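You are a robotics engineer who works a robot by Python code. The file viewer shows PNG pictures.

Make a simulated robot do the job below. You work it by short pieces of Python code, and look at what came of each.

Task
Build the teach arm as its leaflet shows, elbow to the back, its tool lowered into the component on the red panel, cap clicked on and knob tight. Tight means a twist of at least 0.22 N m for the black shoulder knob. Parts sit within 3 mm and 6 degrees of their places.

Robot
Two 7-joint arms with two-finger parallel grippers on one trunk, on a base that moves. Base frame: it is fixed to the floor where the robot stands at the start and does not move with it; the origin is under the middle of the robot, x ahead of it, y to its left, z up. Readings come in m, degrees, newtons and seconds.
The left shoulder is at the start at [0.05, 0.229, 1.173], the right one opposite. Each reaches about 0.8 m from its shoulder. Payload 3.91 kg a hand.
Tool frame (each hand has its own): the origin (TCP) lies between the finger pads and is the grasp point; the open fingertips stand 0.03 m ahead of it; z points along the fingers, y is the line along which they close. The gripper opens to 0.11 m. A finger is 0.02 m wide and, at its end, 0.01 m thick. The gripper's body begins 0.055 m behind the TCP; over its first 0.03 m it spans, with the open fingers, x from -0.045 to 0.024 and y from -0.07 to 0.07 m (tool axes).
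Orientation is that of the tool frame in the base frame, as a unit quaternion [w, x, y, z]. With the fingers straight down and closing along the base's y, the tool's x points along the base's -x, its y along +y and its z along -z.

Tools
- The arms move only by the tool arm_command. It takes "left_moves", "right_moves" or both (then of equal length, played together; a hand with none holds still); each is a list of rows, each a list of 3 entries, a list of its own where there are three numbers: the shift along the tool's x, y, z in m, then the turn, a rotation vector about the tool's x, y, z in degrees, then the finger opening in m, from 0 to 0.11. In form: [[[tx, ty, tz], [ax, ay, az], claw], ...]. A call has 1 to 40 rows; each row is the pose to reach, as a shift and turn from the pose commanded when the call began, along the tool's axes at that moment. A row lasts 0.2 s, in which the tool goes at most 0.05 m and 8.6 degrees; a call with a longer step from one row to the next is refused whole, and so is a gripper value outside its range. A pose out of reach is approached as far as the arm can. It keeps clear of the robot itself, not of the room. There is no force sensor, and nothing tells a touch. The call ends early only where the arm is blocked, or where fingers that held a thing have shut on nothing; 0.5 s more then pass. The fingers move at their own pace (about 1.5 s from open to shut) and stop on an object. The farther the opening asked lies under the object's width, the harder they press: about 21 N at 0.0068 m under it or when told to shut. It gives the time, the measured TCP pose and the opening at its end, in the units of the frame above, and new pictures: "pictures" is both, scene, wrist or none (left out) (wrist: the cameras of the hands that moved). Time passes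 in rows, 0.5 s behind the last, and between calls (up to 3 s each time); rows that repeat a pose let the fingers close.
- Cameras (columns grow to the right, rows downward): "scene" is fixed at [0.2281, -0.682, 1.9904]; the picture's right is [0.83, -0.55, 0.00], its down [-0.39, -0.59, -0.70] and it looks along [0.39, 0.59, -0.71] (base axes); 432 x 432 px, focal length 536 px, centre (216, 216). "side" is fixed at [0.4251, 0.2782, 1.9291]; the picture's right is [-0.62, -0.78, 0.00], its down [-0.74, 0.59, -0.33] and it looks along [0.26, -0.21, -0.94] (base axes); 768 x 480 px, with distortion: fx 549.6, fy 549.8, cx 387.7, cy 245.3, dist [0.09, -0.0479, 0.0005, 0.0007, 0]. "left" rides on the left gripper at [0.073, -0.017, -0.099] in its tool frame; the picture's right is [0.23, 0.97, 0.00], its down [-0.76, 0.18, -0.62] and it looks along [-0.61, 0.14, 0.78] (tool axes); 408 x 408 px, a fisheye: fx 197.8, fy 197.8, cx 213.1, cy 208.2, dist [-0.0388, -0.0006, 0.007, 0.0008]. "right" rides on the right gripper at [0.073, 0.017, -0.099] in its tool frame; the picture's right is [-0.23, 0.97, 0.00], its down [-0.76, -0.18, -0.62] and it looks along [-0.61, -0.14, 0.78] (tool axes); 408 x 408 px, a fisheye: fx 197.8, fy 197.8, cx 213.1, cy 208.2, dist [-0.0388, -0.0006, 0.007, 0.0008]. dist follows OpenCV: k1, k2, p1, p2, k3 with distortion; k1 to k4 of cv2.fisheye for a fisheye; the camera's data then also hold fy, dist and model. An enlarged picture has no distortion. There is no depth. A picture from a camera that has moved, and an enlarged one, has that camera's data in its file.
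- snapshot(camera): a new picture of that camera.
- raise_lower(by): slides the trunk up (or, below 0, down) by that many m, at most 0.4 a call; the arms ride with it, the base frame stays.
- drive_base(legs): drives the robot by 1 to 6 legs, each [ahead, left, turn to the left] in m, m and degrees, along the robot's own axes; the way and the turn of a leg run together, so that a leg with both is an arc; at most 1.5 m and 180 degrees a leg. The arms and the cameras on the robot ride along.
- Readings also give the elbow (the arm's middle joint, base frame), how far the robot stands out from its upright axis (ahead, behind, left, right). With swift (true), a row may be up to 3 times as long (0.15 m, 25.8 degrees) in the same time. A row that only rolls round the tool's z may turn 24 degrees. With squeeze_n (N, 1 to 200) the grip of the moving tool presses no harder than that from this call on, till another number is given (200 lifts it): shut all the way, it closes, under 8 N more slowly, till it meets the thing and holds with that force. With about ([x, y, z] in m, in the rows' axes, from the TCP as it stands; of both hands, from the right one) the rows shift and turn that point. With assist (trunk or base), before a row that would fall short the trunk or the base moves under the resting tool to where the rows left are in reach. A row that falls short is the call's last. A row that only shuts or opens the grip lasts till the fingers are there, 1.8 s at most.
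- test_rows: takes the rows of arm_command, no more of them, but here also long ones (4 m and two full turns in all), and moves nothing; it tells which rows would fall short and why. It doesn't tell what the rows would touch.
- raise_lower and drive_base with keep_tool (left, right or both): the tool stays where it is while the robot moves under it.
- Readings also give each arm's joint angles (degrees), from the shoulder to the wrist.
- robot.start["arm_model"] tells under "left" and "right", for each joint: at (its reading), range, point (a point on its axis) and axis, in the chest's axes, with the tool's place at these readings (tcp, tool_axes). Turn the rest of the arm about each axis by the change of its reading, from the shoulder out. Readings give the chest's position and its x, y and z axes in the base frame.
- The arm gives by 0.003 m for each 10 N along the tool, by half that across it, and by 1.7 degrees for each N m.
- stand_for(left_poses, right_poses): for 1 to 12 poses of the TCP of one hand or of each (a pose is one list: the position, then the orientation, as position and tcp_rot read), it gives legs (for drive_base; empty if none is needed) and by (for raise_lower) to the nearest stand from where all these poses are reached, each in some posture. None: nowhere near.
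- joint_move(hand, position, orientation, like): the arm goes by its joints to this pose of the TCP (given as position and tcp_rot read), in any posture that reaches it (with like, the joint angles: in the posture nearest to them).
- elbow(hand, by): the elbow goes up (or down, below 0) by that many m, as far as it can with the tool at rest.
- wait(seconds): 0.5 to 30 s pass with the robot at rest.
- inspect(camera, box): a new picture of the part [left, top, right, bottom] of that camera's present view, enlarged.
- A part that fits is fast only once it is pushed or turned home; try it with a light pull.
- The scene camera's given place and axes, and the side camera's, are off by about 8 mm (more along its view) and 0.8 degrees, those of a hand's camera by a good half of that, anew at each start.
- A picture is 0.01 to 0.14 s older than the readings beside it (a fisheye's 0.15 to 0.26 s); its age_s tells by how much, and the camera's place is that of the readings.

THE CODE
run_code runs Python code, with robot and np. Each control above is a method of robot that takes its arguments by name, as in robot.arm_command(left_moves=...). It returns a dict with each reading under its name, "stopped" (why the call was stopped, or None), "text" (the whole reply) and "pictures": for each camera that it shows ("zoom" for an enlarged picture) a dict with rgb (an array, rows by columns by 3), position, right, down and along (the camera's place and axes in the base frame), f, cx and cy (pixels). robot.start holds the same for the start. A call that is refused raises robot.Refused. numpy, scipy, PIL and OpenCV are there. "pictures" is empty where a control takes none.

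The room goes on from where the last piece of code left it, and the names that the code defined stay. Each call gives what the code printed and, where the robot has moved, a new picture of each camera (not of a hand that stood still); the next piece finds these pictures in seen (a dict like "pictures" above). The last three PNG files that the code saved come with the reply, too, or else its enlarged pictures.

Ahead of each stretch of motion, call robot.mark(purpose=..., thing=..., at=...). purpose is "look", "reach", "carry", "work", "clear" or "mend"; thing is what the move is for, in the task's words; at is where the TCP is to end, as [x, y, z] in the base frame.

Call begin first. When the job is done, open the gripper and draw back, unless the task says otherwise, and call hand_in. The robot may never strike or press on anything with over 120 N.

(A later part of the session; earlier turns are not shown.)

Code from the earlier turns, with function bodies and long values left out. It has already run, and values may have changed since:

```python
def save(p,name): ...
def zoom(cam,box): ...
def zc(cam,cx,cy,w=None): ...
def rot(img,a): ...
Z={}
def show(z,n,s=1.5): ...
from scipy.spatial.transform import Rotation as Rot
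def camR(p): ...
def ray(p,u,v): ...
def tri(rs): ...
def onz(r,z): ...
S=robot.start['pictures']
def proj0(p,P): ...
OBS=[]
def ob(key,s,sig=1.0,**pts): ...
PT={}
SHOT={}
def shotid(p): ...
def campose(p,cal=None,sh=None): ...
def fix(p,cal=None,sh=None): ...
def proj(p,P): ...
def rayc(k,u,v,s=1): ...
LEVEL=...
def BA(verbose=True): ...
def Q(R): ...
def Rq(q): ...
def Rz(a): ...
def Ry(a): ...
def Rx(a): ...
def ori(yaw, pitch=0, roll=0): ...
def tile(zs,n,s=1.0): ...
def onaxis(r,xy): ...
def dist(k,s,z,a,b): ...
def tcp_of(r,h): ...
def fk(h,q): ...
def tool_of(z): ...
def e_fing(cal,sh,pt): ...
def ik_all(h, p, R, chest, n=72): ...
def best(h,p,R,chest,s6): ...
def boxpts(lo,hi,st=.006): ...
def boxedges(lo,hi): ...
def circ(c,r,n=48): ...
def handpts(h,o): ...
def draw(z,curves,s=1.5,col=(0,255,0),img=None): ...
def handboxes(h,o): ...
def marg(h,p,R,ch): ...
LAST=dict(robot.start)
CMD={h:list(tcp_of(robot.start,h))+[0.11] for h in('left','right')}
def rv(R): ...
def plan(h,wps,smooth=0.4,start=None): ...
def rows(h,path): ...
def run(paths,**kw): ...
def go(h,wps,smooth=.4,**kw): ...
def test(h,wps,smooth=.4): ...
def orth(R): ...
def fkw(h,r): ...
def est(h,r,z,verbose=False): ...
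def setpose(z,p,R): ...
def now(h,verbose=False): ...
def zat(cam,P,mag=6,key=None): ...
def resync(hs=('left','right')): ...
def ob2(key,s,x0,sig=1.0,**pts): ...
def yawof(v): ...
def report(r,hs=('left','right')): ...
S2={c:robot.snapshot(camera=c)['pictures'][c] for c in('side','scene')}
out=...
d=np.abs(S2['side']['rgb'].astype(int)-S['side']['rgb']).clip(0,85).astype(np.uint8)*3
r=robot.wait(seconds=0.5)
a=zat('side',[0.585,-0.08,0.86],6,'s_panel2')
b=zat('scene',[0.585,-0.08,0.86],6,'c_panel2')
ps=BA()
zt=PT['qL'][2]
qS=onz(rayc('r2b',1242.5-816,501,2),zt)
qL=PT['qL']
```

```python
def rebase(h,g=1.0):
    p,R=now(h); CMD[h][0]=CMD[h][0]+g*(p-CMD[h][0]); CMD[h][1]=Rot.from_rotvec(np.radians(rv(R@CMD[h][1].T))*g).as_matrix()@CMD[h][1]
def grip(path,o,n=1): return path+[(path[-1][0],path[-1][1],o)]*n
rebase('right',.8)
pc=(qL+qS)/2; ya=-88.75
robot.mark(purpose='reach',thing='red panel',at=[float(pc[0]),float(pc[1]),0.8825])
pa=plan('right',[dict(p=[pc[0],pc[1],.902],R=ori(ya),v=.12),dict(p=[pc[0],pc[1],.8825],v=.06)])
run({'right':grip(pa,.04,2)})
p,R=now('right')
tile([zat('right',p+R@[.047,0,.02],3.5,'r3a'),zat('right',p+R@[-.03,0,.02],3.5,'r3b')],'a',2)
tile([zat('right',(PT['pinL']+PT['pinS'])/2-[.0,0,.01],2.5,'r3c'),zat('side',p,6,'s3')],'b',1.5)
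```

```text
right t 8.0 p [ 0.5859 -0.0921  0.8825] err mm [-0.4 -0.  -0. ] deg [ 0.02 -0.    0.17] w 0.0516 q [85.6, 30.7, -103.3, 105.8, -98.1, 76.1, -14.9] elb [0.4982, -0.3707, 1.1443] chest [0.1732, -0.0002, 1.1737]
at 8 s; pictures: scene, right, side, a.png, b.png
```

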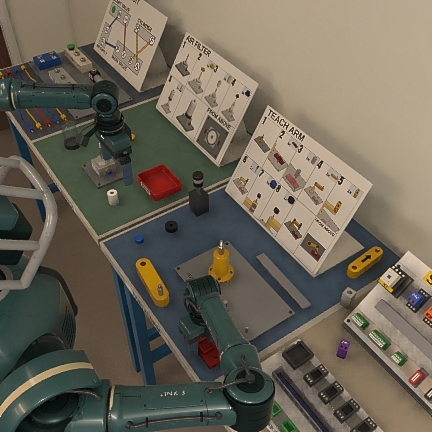

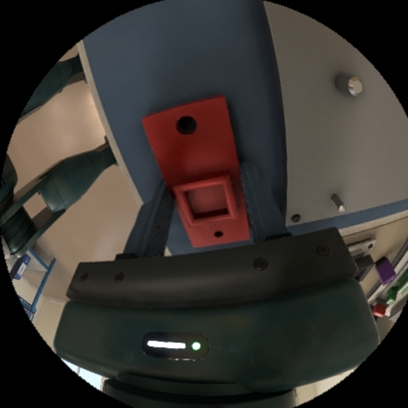

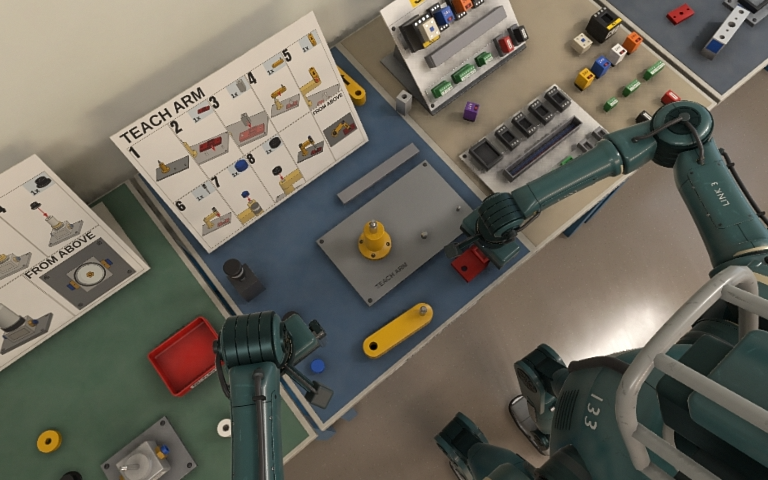

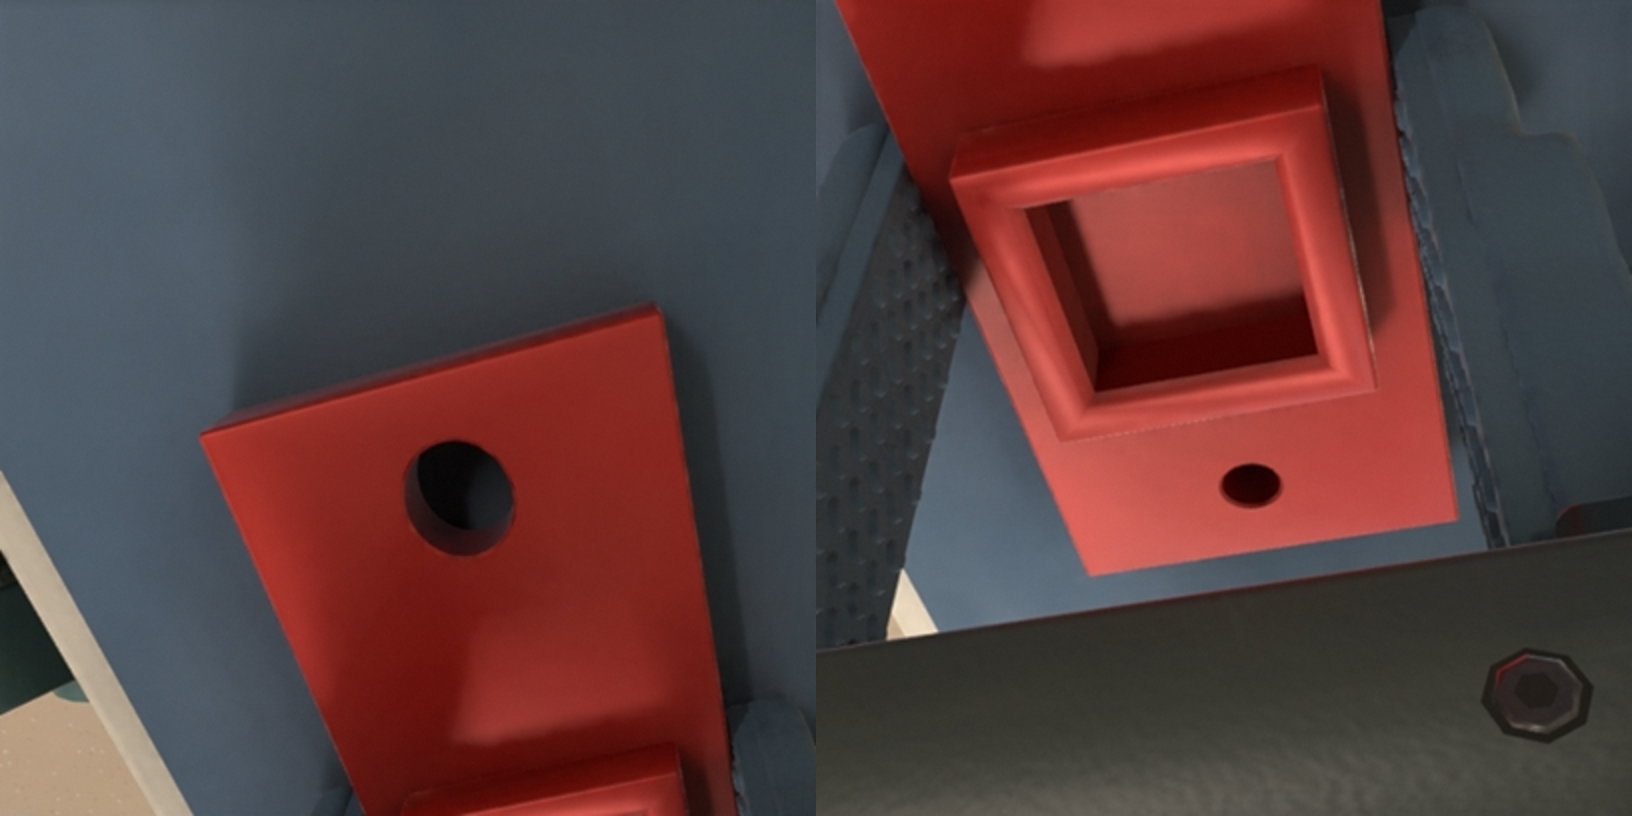

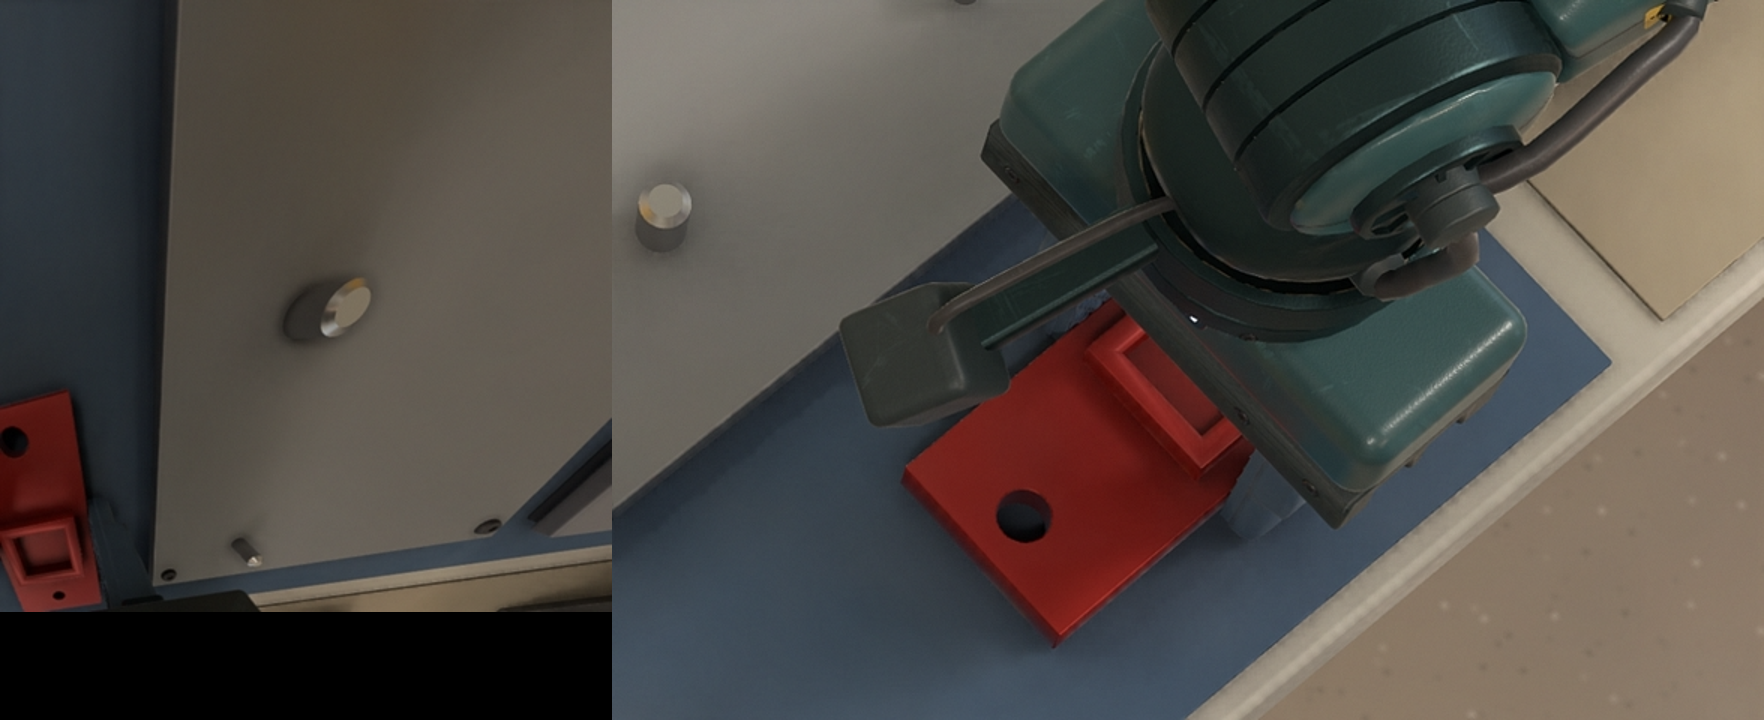

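```python
ob('r3a',2,gL=(460.5,498.5),gFL=(200,437),gBL=(662,312))
ob2('s3',1.5,612,gL=(1024.5,516),gFL=(1059,640),gBL=(904,468),pinL=(666,201))
ob('r3c',1.5,pinL=(353,306),pinS=(257,563),scBR=(488,526.5),scFR=(168.5,575))
LEVEL[1]+=['gL','gFL','gBL']; ps=BA()
def tcp_shot(k):
    z=Z[k]; p,R=tool_of(z); s=SHOT.get(shotid(z))
    if s is None: return p,R
    D=Rot.from_rotvec(s[3:]).as_matrix(); return z['position']+s[:3]+D@(p-z['position']),D@R
p,R=tcp_shot('r3a'); gL=PT['gL']; gS=onz(rayc('r3b',1251-816,486.5,2),gL[2])
hL,hS=R.T@(gL-p),R.T@(gS-p); print(gL,gS,hL,hS,PT['pinL'],PT['pinS'])
dy=yawof(PT['pinS']-PT['pinL'])-yawof(gS-gL); Rt=Rz(dy)@R
pt=(PT['pinL']+PT['pinS'])/2+[0,0,.012+.004]-Rt@(hL+hS)/2; print(dy,pt)
CMD['right'][:2]=[p,R]
robot.mark(purpose='carry',thing='red panel',at=[float(pt[0]),float(pt[1]),float(p[2]+.0095)])
go('right',[dict(p=p+[0,0,.04],v=.1),dict(p=pt+[0,0,.012],R=Rt,v=.14),dict(p=pt,v=.04)])
p,R=now('right')
tile([zat('right',p+R@[.047,0,.02],3.5,'r4a'),zat('right',p+R@[-.03,0,.02],3.5,'r4b')],'a',2)
tile([zat('scene',p-[0,0,.03],6,'c4'),zat('side',p-[0,0,.03],6,'s4')],'b',1.5)
```

```text
cost 52.595999045049055 450 outl [('r1c', 'ep', array([2.1, 1.9]))]
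scene [ 2.2 -3.3 -6.5] [ 0.07 -0.04  0.17] +- [2.9 2.8 2.1] [0.12 0.12 0.1 ]
side [-2.4  1.5 -3.4] [-0.01  0.    0.13] +- [3.  2.5 1.5] [0.13 0.15 0.1 ]
left [-2.3 -0.2 -7.2] [-0.29 -0.22  0.09] +- [0.5 0.5 0.7] [0.14 0.1  0.1 ]
right [ 4.6 -2.5  1.4] [-0.09  0.23 -0.05] +- [0.4 0.4 0.5] [0.11 0.11 0.1 ]
[ 0.5848 -0.0448  0.8618] [ 0.5864 -0.1392  0.8618] [0.0474 0.0002 0.0204] [-0.047  -0.0006  0.0204] [ 0.6898 -0.026   0.8781] [ 0.6905 -0.1198  0.878 ]
-0.5171242874490076 [ 0.6903 -0.0731  0.9144]
right t 10.5 p [ 0.6924 -0.0729  0.9147] err mm [2.1 0.2 0.3] deg [ 0.06 -0.14  0.06] w 0.0516 q [88.3, 19.9, -99.5, 78.8, -89.8, 79.6, -31.9] elb [0.5217, -0.3148, 1.1576] chest [0.1743, 0.0007, 1.1706]
at 10 s; pictures: scene, right, side, a.png, b.png
```

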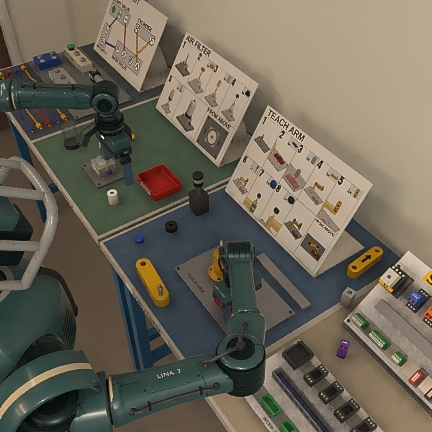

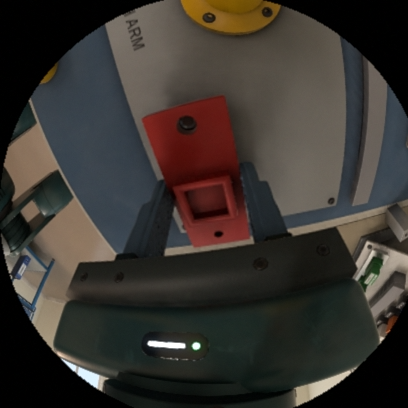

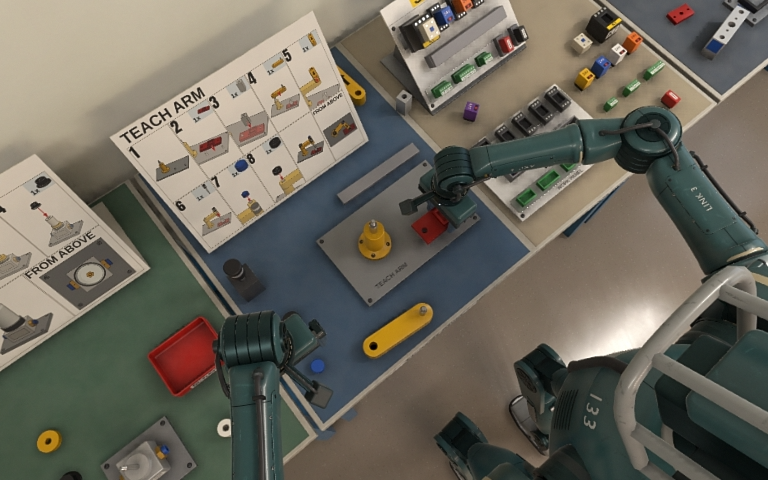

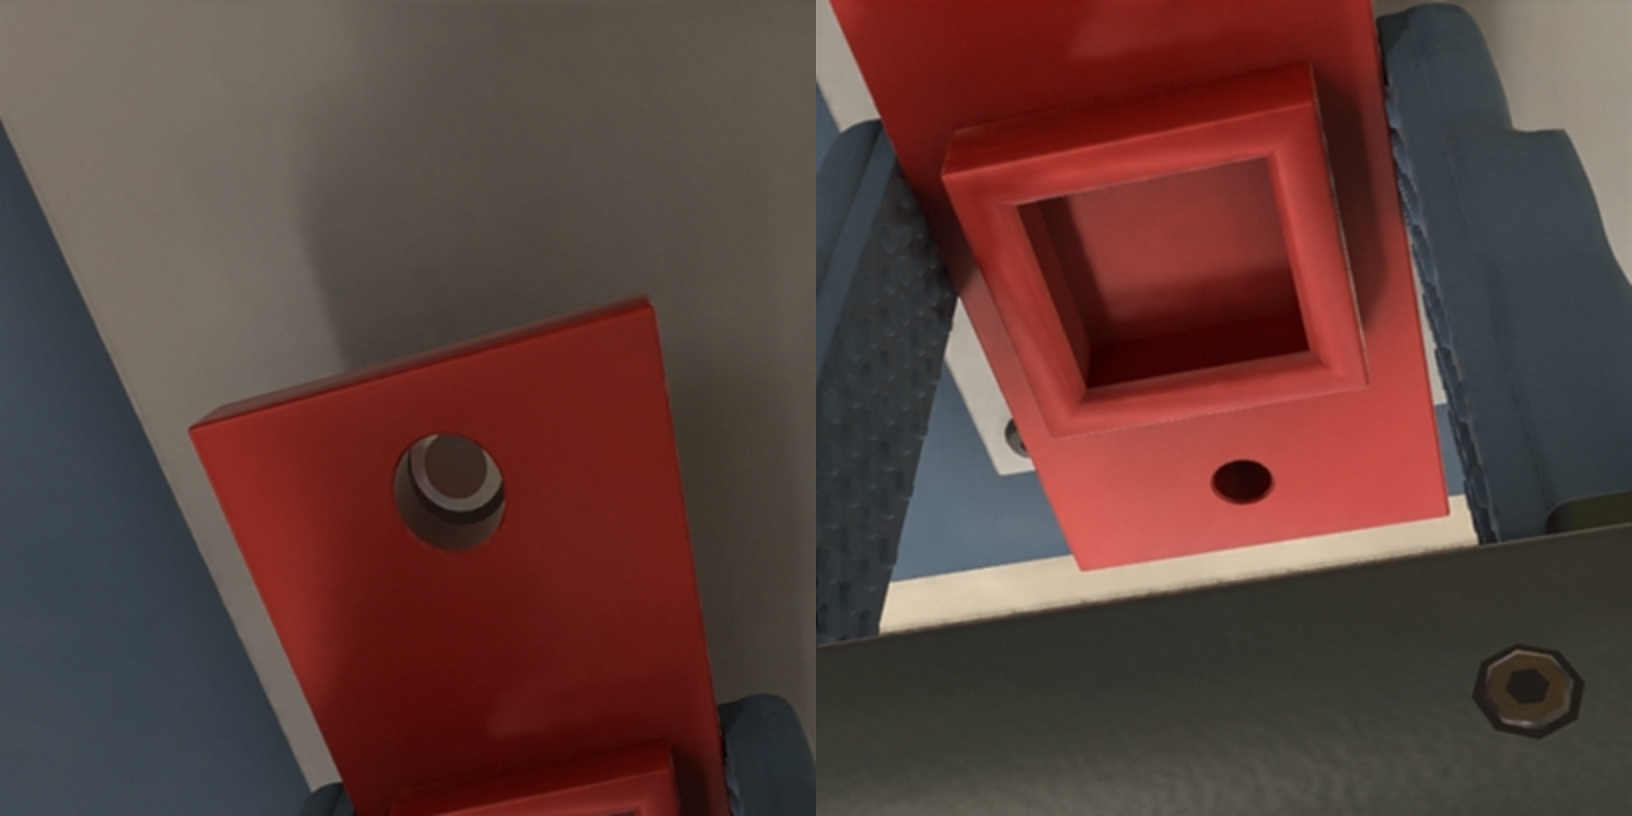

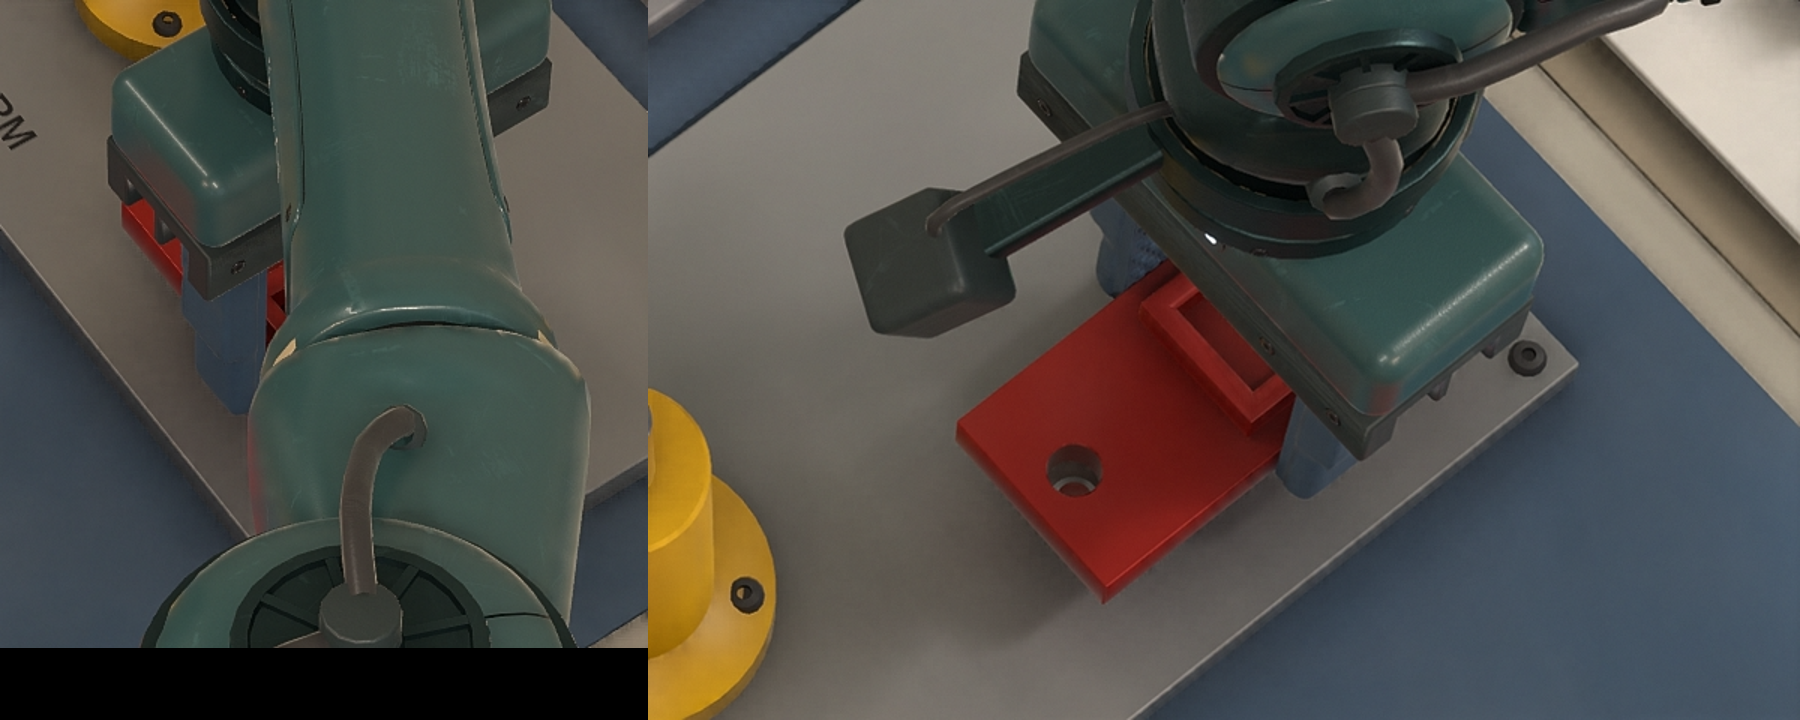

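```python
ob('r4a',2,pinL=(455.5,466),g2L=(449.5,492),g2FL=(188,430),g2BL=(652,306))
ob2('s4',1.5,648,g2L=(1074.5,470.5),g2FL=(1105,593),g2BL=(958,425),scFR=(1527.5,357))
LEVEL.append(['g2L','g2FL','g2BL']); ps=BA()
gS2=onz(rayc('r4b',1242.5-816,482.5,2),PT['g2L'][2])
print('offs mm',(PT['g2L']-PT['pinL'])*1e3,(gS2-PT['pinS'])*1e3, SHOT[shotid(Z['r4a'])]*1e3)
p,R=tcp_shot('r4a'); print(R.T@(PT['g2L']-p),hL,PT['plFR'])
```

```text
cost 57.16162957497639 475 outl [('r1c', 'ep', array([2.1, 2. ]))]
scene [ 2.5 -3.4 -7. ] [ 0.07 -0.04  0.16] +- [2.8 2.8 2. ] [0.11 0.12 0.1 ]
side [-2.   1.1 -3.8] [-0.03 -0.02  0.12] +- [2.9 2.5 1.4] [0.13 0.15 0.1 ]
left [-2.3 -0.2 -7.2] [-0.29 -0.2   0.08] +- [0.5 0.5 0.7] [0.14 0.1  0.09]
right [ 4.6 -2.6  1.4] [-0.11  0.24 -0.05] +- [0.4 0.4 0.5] [0.1 0.1 0.1]
offs mm [ 1.1213  0.3032 14.8958] [ 1.3393 -1.5315 15.009 ] [-0.3191 -0.0558 -0.0412 -0.0445  0.2043 -0.1232]
[ 0.0472 -0.0002  0.0219] [0.0474 0.0002 0.0204] [ 0.6467 -0.1449  0.8592]
at 10 s; pictures: none, as the robot has not moved
```

```python
c=CMD['right'][0].copy()
go('right',[dict(p=c+[-.0012,-.0002,-.002],t=.3),dict(p=c+[-.0012,-.0002,-.009],v=.018),dict(p=[c[0]-.0012,c[1]-.0002,.8903],v=.03)])
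p,R=now('right')
tile([zat('right',p+R@[.047,0,.02],3.5,'r5a'),zat('right',p+R@[-.03,0,.02],3.5,'r5b')],'a',2)
tile([zat('side',p-[0,0,.03],6,'s5')],'b',1.5)
```

```text
right t 12.3 p [ 0.6907 -0.0728  0.8923] err mm [1.5 0.5 2. ] deg [ 0.07 -0.09  0.08] w 0.0516 q [86.1, 19.5, -100.5, 77.9, -91.2, 77.6, -32.1] elb [0.5203, -0.314, 1.1459] chest [0.1739, 0.0008, 1.1707]
at 12 s; pictures: scene, right, side, a.png, b.png
```

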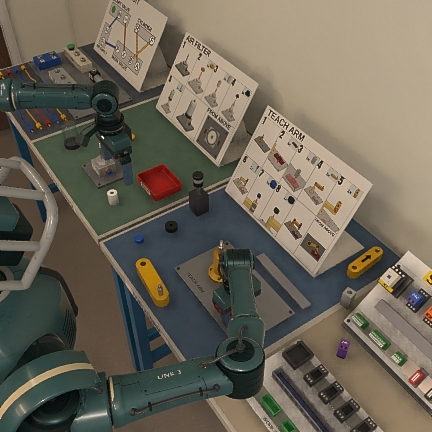

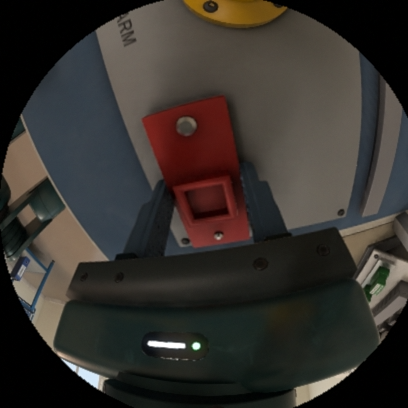

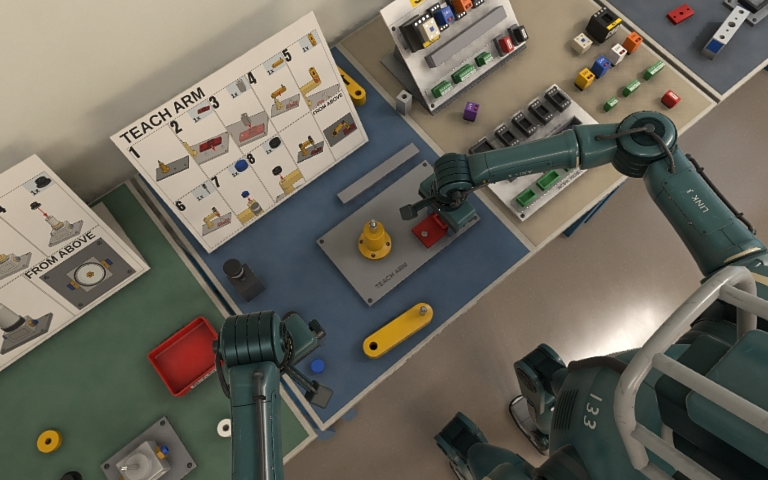

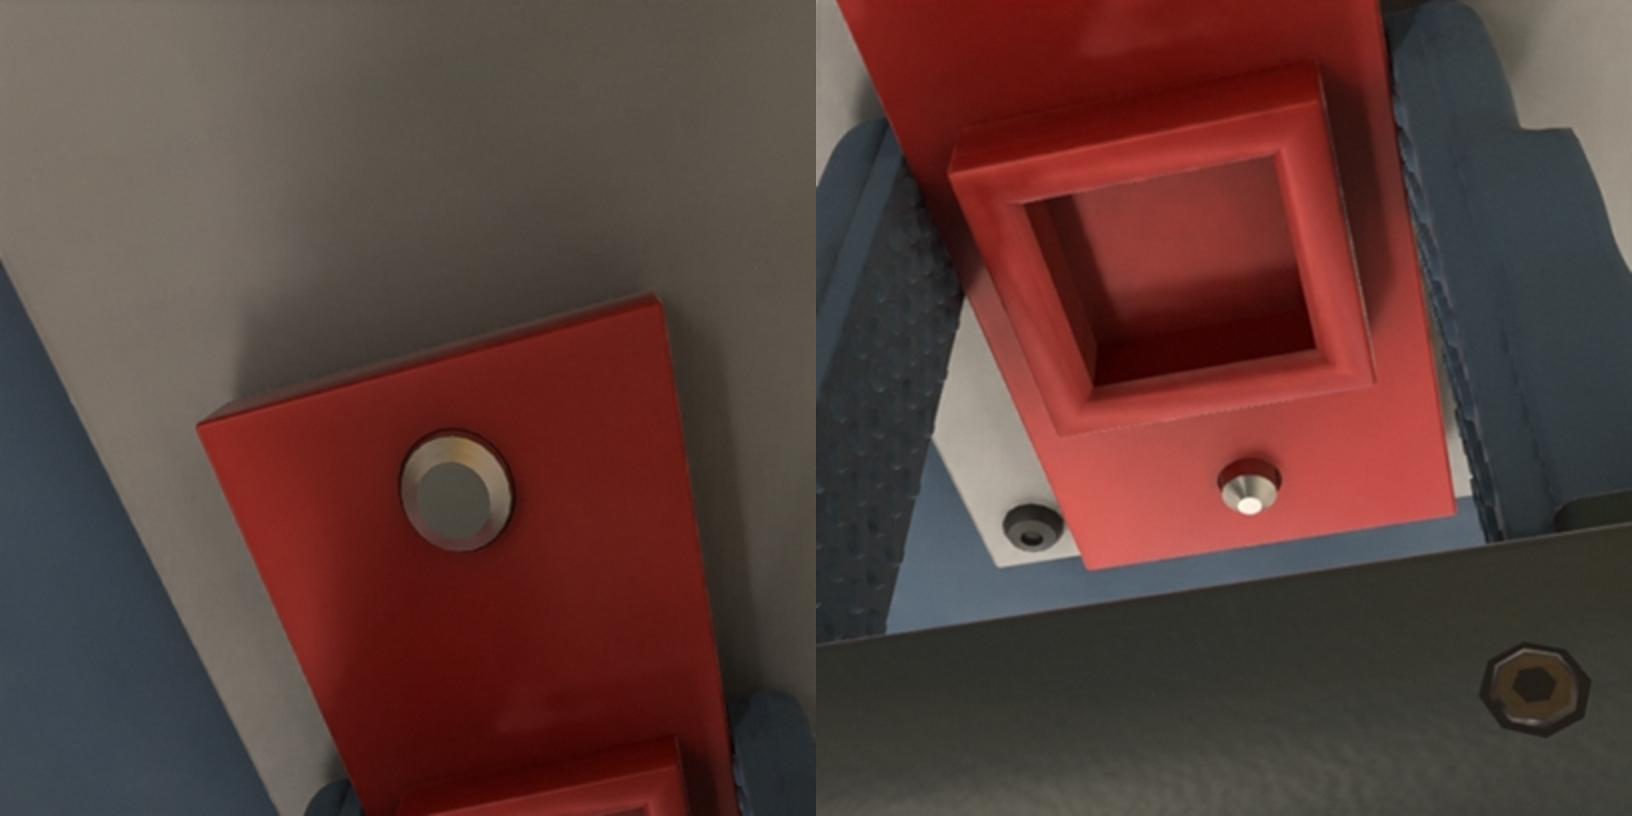

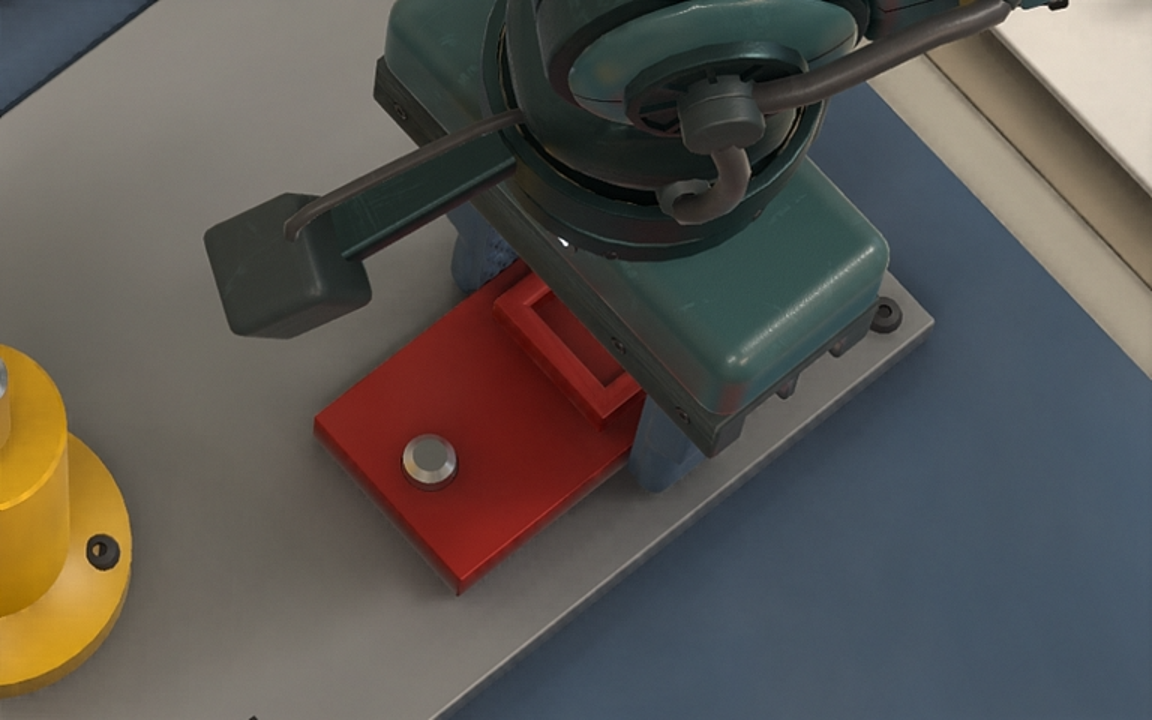

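```python
ob('r5a',2,pinL=(453,500),tFL=(196,426),tBL=(662,304))
ob2('r5b',2,816,pinS=(1249,506),scFR=(1032,531),plFR=(998,568))
ob('s5',1.5,tFL=(460,586),tBL=(315,418),pinL=(430,456.5))
ps=BA(); print(PT['tFL'],PT['tBL'],PT['plFR'],PT['pFL'])
for n in ['lfBR','lfTR','rkB','rkT','k7','comp','fe','cFL','cBL','cFR','cBR']: print(n,PT[n])
def sdbox(P,lo,hi):
    c=(np.array(lo)+hi)/2; q=np.abs(P-c)-(np.array(hi)-lo)/2
    return np.linalg.norm(np.maximum(q,0),axis=1)+np.minimum(q.max(1),0)
def slab(P,A,B,ylo,yhi,nlo,nhi,s0=0,s1=None):
    u=np.array([B[0]-A[0],0,B[2]-A[2]]);L=np.linalg.norm(u);u/=L;n=np.array([-u[2],0,u[0]])
    return sdbox(np.c_[(P-A)@u,P[:,1],(P-A)@n],[s0,ylo,nlo],[s1 or L,yhi,nhi])
u=PT['rkT']-PT['rkB'];u[1]=0;u/=np.linalg.norm(u);n_=np.array([-u[2],0,u[0]])
for P in[PT['k7'],[.9705,-.249,1.0032],[1.008,-.247,1.031],[.954,-.27,.934],[.974,-.27,.949],[.905,-.25,.904]]: print((P-PT['rkB'])@u,(P-PT['rkB'])@n_)
ZT=.850
def clear(P):
    d={'leaf':slab(P,PT['lfBR'],PT['lfTR'],-.079,.345,-.006,.001),'foot':sdbox(P,[.944,-.079,.84],[1.135,.345,.854]),
       'rack':slab(P,PT['rkB'],PT['rkT'],-.6,-.227,-.16,0),'k7':slab(P,PT['rkB'],PT['rkT'],-.6,-.243,0,.10,.12,.195),
       'duct':slab(P,PT['rkB'],PT['rkT'],-.6,-.265,0,.033,.075,.115),'term':slab(P,PT['rkB'],PT['rkT'],-.6,-.248,0,.042,.015,.055),
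       'purple':sdbox(P,[.825,-.315,.85],[.87,-.27,.90]),'table':P[:,2]-ZT,'bar':sdbox(P,[.845,-.15,.85],[.878,.06,.866]),'wall':1.19-P[:,0],
       'work':sdbox(P,[.57,-.56,.85],[.81,-.2,.89]),'col':sdbox(P,[.72,.045,.85],[.76,.085,.992])}
    return {k:float(v.min()) for k,v in d.items()}
def pathclear(h,path,held=None,lim=.03):
    m={}
    for i,(p,R,o) in enumerate(path):
        P=handpts(h,o)
        if held is not None: P=np.vstack([P,held])
        for k,v in clear(p+P@R.T).items():
            if v<m.get(k,(9,))[0]: m[k]=(round(v,4),i)
    return {k:v for k,v in m.items() if v[0]<lim}
cp=PT['comp']
for R in[ori(-76),ori(14,15,-90),ori(14,15),ori(14,25)]:
    print(pathclear('right',[(cp+[0,0,-.022]-R[:,2]*.03,R,.05)]))
d=Rz(5.7)@[1,0,0]; nrm=Rz(5.7)@[0,1,0]
for pit in(20,30,35,40):
  for off in(.015,.02):
    R=ori(5.7,pit); tip=PT['fe']+d*.04-nrm*off; tip[2]=ZT+.003+.01*np.sin(np.radians(pit)); p=tip-R[:,2]*.03
    print(pit,off,p,pathclear('right',[(p,R,.032+2*off+.012)]),[marg('right',p,R,ch) for ch in[(.32,-.02,1.17,8),(.33,-.02,1.17,8),(.34,0,1.17,5),(.35,0,1.17,0)]])
```

```text
cost 61.938700725721326 499 outl [('r1c', 'ep', array([2.1, 2. ]))]
scene [ 3.2 -3.4 -7. ] [ 0.07 -0.08  0.15] +- [2.8 2.8 1.9] [0.11 0.12 0.1 ]
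side [-1.8  0.7 -3.9] [-0.05 -0.04  0.09] +- [2.9 2.5 1.4] [0.13 0.15 0.1 ]
left [-2.4 -0.2 -7.2] [-0.26 -0.17  0.08] +- [0.5 0.5 0.7] [0.14 0.1  0.09]
right [ 4.6 -2.6  1.4] [-0.1   0.25 -0.08] +- [0.4 0.4 0.5] [0.1  0.09 0.09]
[ 0.6631 -0.0137  0.8704] [ 0.7157 -0.0134  0.87  ] [ 0.6467 -0.1448  0.8591] [0.5586 0.0235 0.8615]
lfBR [ 0.9443 -0.0788  0.8517]
lfTR [ 1.093  -0.076   1.1131]
rkB [ 0.9101 -0.2297  0.8631]
rkT [ 1.0884 -0.2276  1.013 ]
k7 [ 0.9729 -0.2686  1.0357]
comp [ 0.958  -0.1901  0.9002]
fe [ 1.0418 -0.126   0.8767]
cFL [ 0.9433 -0.1813  0.8999]
cBL [ 0.9671 -0.1751  0.9001]
cFR [ 0.9488 -0.2051  0.9001]
cBR [ 0.9728 -0.1989  0.9006]
0.15915928463253462 0.09172643803840146
0.13639810495845553 0.06836191360448171
0.18299226319548406 0.06552036153162902
0.07924740399958603 0.025998162827315114
0.10420913240506076 0.024615370358679833
0.022433652581085005 0.034553725331134925
{'rack': (0.0187, 0), 'k7': (0.0034, 0), 'table': (0.0282, 0)}
{'rack': (0.0186, 0), 'k7': (0.0018, 0), 'table': (0.0191, 0)}
{'rack': (-0.003, 0), 'k7': (-0.0071, 0), 'duct': (0.02, 0), 'term': (0.0144, 0), 'table': (0.0256, 0)}
{'rack': (-0.0031, 0), 'k7': (0.0029, 0), 'duct': (0.0216, 0), 'term': (0.0101, 0), 'table': (0.0239, 0)}
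20 0.015 [ 1.0729 -0.138   0.8846] {'leaf': (0.0061, 0), 'foot': (0.0115, 0), 'rack': (0.0271, 0), 'table': (0.003, 0)} [-99, -99, -99, -99]
20 0.02 [ 1.0734 -0.143   0.8846] {'leaf': (0.0111, 0), 'foot': (0.0115, 0), 'rack': (0.0221, 0), 'table': (0.003, 0)} [-99, -99, -99, -99]
30 0.015 [ 1.0682 -0.1385  0.884 ] {'leaf': (0.0062, 0), 'foot': (0.0117, 0), 'rack': (0.0254, 0), 'table': (0.003, 0)} [34, 41, 41, 33]
30 0.02 [ 1.0686 -0.1435  0.884 ] {'leaf': (0.0112, 0), 'foot': (0.0117, 0), 'rack': (0.0205, 0), 'table': (0.003, 0)} [34, 41, 41, 34]
35 0.015 [ 1.066  -0.1387  0.8833] {'leaf': (0.0067, 0), 'foot': (0.0118, 0), 'rack': (0.0247, 0), 'table': (0.003, 0)} [43, 46, 45, 37]
35 0.02 [ 1.0665 -0.1437  0.8833] {'leaf': (0.0117, 0), 'foot': (0.0118, 0), 'rack': (0.0197, 0), 'table': (0.003, 0)} [43, 47, 46, 38]
40 0.015 [ 1.0639 -0.1389  0.8824] {'leaf': (0.0073, 0), 'foot': (0.0119, 0), 'rack': (0.024, 0), 'table': (0.003, 0)} [47, 49, 48, 41]
40 0.02 [ 1.0644 -0.1439  0.8824] {'leaf': (0.0123, 0), 'foot': (0.0119, 0), 'rack': (0.019, 0), 'table': (0.003, 0)} [48, 50, 49, 41]
at 12 s; pictures: none, as the robot has not moved
```

```python
ST=(.325,-.02,1.171,8)
sock=PT['pinL']+(PT['pinS']-PT['pinL'])/np.linalg.norm(PT['pinS']-PT['pinL'])*np.linalg.norm((np.mean([PT[k] for k in('kFL','kFR','kBL','kBR')],0)-PT['pL'])[:2]); sock[2]=.8702; print('sock',sock)
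for pit in(8,12,16):
    R=ori(-76.5,pit); p=cp+[0,0,-.022]-R[:,2]*.03
    R2=ori(-89.5,pit); p2=sock+[0,0,.028]-R2[:,2]*.03
    print(pit,pathclear('right',[(p,R,.05)]),marg('right',p,R,ST),pathclear('right',[(p2,R2,.05)]),marg('right',p2,R2,ST))
def tocur(wps,st,cur):
    D=Rz(cur[3]-st[3]); o=[]
    for w in wps:
        w=dict(w)
        if 'p' in w: w['p']=np.array(cur[:3])+D@(np.array(w['p'])-st[:3])
        if 'R' in w: w['R']=D@w['R']
        o.append(w)
    return o
CUR=(.174,.0007,1.171,0)
def elbow_pos(Sx,C,L1,L2):
    v=(C-Sx)[:2];d=np.linalg.norm(v);a=np.degrees(np.arccos((L1**2+d*d-L2**2)/(2*L1*d)));y1=yawof(v)+a
    E=Sx+Rz(y1)@[L1,0,0]; return E,y1,yawof(C-E)
L1=np.linalg.norm((PT['uh']-PT['ep'])[:2]); ft=onz(rayc('c_r',616.5,168,2),PT['fe'][2]); L2=np.linalg.norm(ft-PT['fe'])
E,y1,y2=elbow_pos(PT['sh'],sock,L1,L2); print(L1,L2,E,y1,y2)
Rc=ori(-76.5,12); pcg=cp+[0,0,-.022]-Rc[:,2]*.03; R2=ori(-89.5,12); p2=sock+[0,0,.028]-R2[:,2]*.03
Rf=ori(5.7,30); pf=np.array([1.0686,-.1435,.884]); pe=E+Rz(y2)@[.025,0,0]; pe[2]=1.008
seq=[dict(p=[.87,-.16,1.0],R=Rc),dict(p=pcg+[0,0,.05]),dict(p=pcg),dict(p=pcg+[0,0,.05]),dict(p=p2+[0,0,.04],R=R2),dict(p=p2),dict(p=p2+[0,0,.06]),dict(p=[.85,-.17,1.0],R=Rf),dict(p=pf+[0,0,.04]),dict(p=pf),dict(p=pf+[0,0,.04]),dict(p=[.88,-.16,1.06]),dict(p=[.82,-.1,1.07],R=ori(-75,30)),dict(p=pe+[0,0,.06],R=ori(y2,30)),dict(p=pe)]
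def testlong(h,wps):
    pa=[];p,R,o=CMD[h]
    for w in wps: p=np.array(w.get('p',p));R=w.get('R',R);pa.append((p,R,o))
    print(robot.test_rows(**{h+'_moves':rows(h,pa)})['text'])
testlong('right',tocur(seq,ST,CUR))
print(tocur(seq[:1],ST,CUR)[0]['p'])
yu=yawof(PT['ep']-PT['uh']); pu=PT['uh']+Rz(yu)@[.057,0,.004]; ps_=PT['sh']+Rz(y1)@[.057,0,0]
seqL=[dict(p=pu+[0,0,.06],R=ori(yu)),dict(p=pu),dict(p=pu+[0,0,.1]),dict(p=[*ps_[:2],1.04],R=ori(y1)),dict(p=[*ps_[:2],.98]),dict(p=[*ps_[:2],1.05]),dict(p=[.828,.316,1.05],R=ori(0)),dict(p=[.828,.316,.99]),dict(p=[.828,.316,1.08]),dict(p=[.69,-.08,1.15],R=ori(-60)),dict(p=[.69,-.08,1.04]),dict(p=[.69,-.08,1.1]),dict(p=[.614,.302,.95]),dict(p=[.614,.302,.883]),dict(p=[.65,.25,1.0]),dict(p=[*E[:2],1.06]),dict(p=[*E[:2],1.03])]
testlong('left',tocur(seqL,ST,CUR))
```

```text
sock [ 0.6905 -0.0797  0.8702]
8 {'rack': (0.0192, 0), 'k7': (0.0203, 0), 'table': (0.0268, 0)} 36 {'col': (0.0169, 0)} 26
12 {'rack': (0.0194, 0), 'k7': (0.028, 0), 'table': (0.0261, 0)} 33 {'col': (0.0061, 0)} 28
16 {'rack': (0.0196, 0), 'table': (0.0254, 0)} 31 {'col': (-0.0034, 0)} 30
0.11462262117275382 0.0950342767211867 [ 0.7779 -0.0424  0.9908] -70.40517952749721 -156.8563621224123
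every row is in reach
[ 0.6942 -0.2138  1.    ]
left hand would fall short: row 2, 4, 5, 6, 7, 10, 11, 12, 13, 16, 17 (row 2: joint 1, 2 at its end (1 is at the shoulder); short by 0.045 m and 0.0 degrees; the last pose is in reach with the trunk moved by -0.15 m; with assist the robot looks for a place from which the rows are in reach)
at 12 s; pictures: scene, side
```

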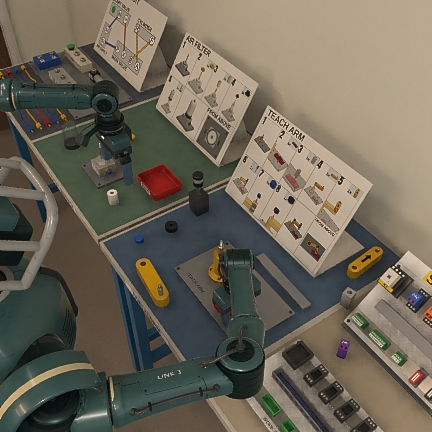

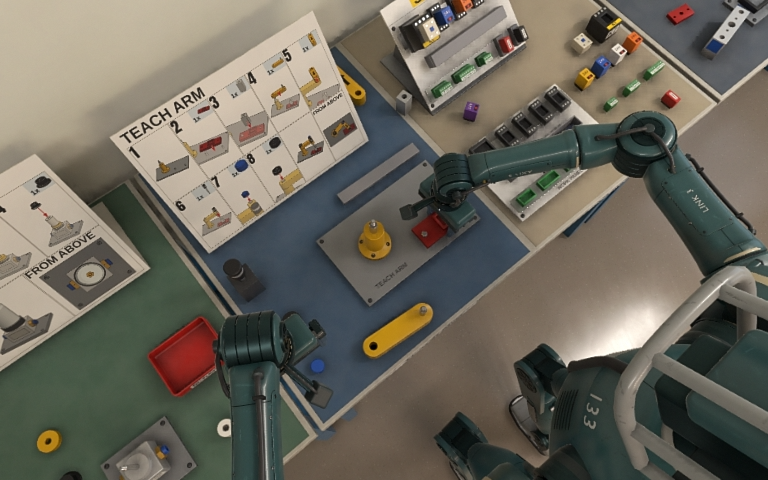

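```python
def bestf(h,p,R,ch,n=36):
    s6=1 if h=='right' else -1
    o=[t for t in ik_all(h,p,R,ch,n) if np.sign(t[1][5])==s6 and t[1][1]<90]
    return o[0] if o else (-99,None,None)
Rc=ori(-76.5,9); pcg=cp+[0,0,-.022]-Rc[:,2]*.03
res=[]
for x in(.30,.315,.33):
  for y in(-.04,-.02,0,.02):
    for a in(5,8,11,14):
        ch=(x,y,1.171,a)
        m=[round(bestf('left',p,R,ch)[0]) for p,R in[(pu,ori(yu)),([.69,-.08,1.15],ori(-60)),([.614,.302,.883],ori(-60)),([*E[:2],1.05],ori(-60))]]
        wr=pf-Rf[:,2]*.19-(np.array(ch[:3])+Rz(a)@[.05,-.229,0]); wc=pcg-Rc[:,2]*.19-(np.array(ch[:3])+Rz(a)@[.05,-.229,0])
        if max(np.linalg.norm(wr),np.linalg.norm(wc))<.595: res.append((min(m),ch,m,round(np.linalg.norm(wr),3),round(np.linalg.norm(wc),3),round(bestf('right',pe+[0,0,.06],ori(y2,30),ch)[0])))
for t in sorted(res,key=lambda t:-t[0])[:12]: print(t)
```

```text
(14, (0.3, -0.04, 1.171, 14), [15, 14, 27, 14], np.float64(0.591), np.float64(0.559), 16)
(12, (0.315, -0.04, 1.171, 14), [12, 15, 24, 16], np.float64(0.577), np.float64(0.545), 18)
(12, (0.315, -0.02, 1.171, 14), [13, 12, 22, 12], np.float64(0.574), np.float64(0.541), 18)
(11, (0.315, -0.02, 1.171, 11), [11, 15, 20, 16], np.float64(0.585), np.float64(0.553), 16)
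(11, (0.315, 0, 1.171, 11), [12, 11, 19, 13], np.float64(0.583), np.float64(0.551), 17)
(11, (0.315, 0.02, 1.171, 8), [11, 11, 16, 13], np.float64(0.592), np.float64(0.56), 16)
(10, (0.3, -0.02, 1.171, 14), [16, 10, 26, 10], np.float64(0.588), np.float64(0.556), 17)
(10, (0.315, -0.04, 1.171, 11), [10, 19, 21, 20], np.float64(0.588), np.float64(0.556), 18)
(10, (0.33, -0.02, 1.171, 14), [10, 13, 19, 14], np.float64(0.559), np.float64(0.527), 20)
(9, (0.315, 0, 1.171, 8), [9, 15, 16, 17], np.float64(0.594), np.float64(0.562), 17)
(9, (0.33, -0.04, 1.171, 14), [9, 16, 21, 17], np.float64(0.562), np.float64(0.53), 19)
(9, (0.33, 0, 1.171, 11), [9, 12, 16, 14], np.float64(0.568), np.float64(0.536), 19)
at 12 s; pictures: none, as the robot has not moved
```

```python
ST=(.315,-.025,1.171,12)
w=tocur([dict(p=[.885,-.165,.985],R=Rc)],ST,CUR)[0]; print(w['p'])
c=CMD['right'][0].copy()
pa=[(c,CMD['right'][1],.066)]
pa+=plan('right',[dict(p=c+[0,0,.04],v=.12),dict(p=w['p'],R=w['R'],o=.05)],start=pa[-1]); print(pathclear('right',pa))
robot.mark(purpose='clear',thing='red panel',at=[float(v) for v in w['p']])
run({'right':pa})
tile([zat('side',sock,6,'s6'),zat('scene',sock,6,'c6')],'a',1.5)
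robot.mark(purpose='reach',thing='component',at=[float(v) for v in pcg])
r=robot.drive_base(legs=[[0.1378,-0.0404,12]]); print(r['text']); LAST.update(r); resync()
tile([zat('right',cp,4,'r6a'),zat('right',PT['lfBR'],3,'r6b')],'b',2)
```

```text
[ 0.7024 -0.2548  0.985 ]
{'table': (0.0103, 0), 'col': (0.0198, 1)}
right t 14.9 p [ 0.7037 -0.2542  0.985 ] err mm [1.3 0.6 0. ] deg [ 0.27 -0.19  0.  ] w 0.0505 q [97.3, 40.6, -101.1, 84.7, -90.5, 89.9, -47.9] elb [0.4703, -0.4175, 1.2016] chest [0.1751, 0.0006, 1.1723]
clock: 16.6
left_position: [0.6629, 0.3884, 1.1322]
left_tcp_rot: [0.001, -0.105, 0.995, 0.0]
left_gripper_width: 0.1098
left_joint angles: [-29.1, 126.3, 36.9, 101.8, 121.0, -85.8, 31.0]
left_elbow: [0.3707, 0.4698, 1.3352]
right_position: [0.8861, -0.1652, 0.9848]
right_tcp_rot: [0.061, 0.618, 0.782, -0.046]
right_gripper_width: 0.0505
right_joint angles: [97.3, 40.6, -101.1, 84.7, -90.5, 90.0, -47.8]
right_elbow: [0.6893, -0.3704, 1.2007]
trunk travel left (down, up): [-0.393, 0.11]
robot x, y, heading: [0.3141, -0.0267, 12.0]
stands out: [0.586, 0.295, 0.546, 0.484]
chest position: [0.3152, -0.0267, 1.1742]
chest axes: [[0.9785, 0.2061, -0.0004], [-0.2061, 0.9785, 0.0001], [0.0004, 0.0, 1.0]]
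left [0.662  0.387  1.1324] [array([ 0.9,  1.4, -0.2]), array([-0.6, -0.1, -0.9]), array([-0.3, -1.3,  1.2])] [array([-0.  , -0.06,  0.07]), array([ 0.06,  0.02, -0.04]), array([-0.06,  0.04, -0.02])]
right [ 0.8856 -0.1653  0.985 ] [array([ 0.5,  0.1, -0.2]), array([-0.3,  1.3, -0.8]), array([-0.3, -1.5,  1. ])] [array([ 0.03, -0.05,  0.06]), array([-0.03,  0.04, -0.03]), array([ 0.  ,  0.01, -0.03])]
at 17 s; pictures: scene, right, left, side, a.png, b.png
```

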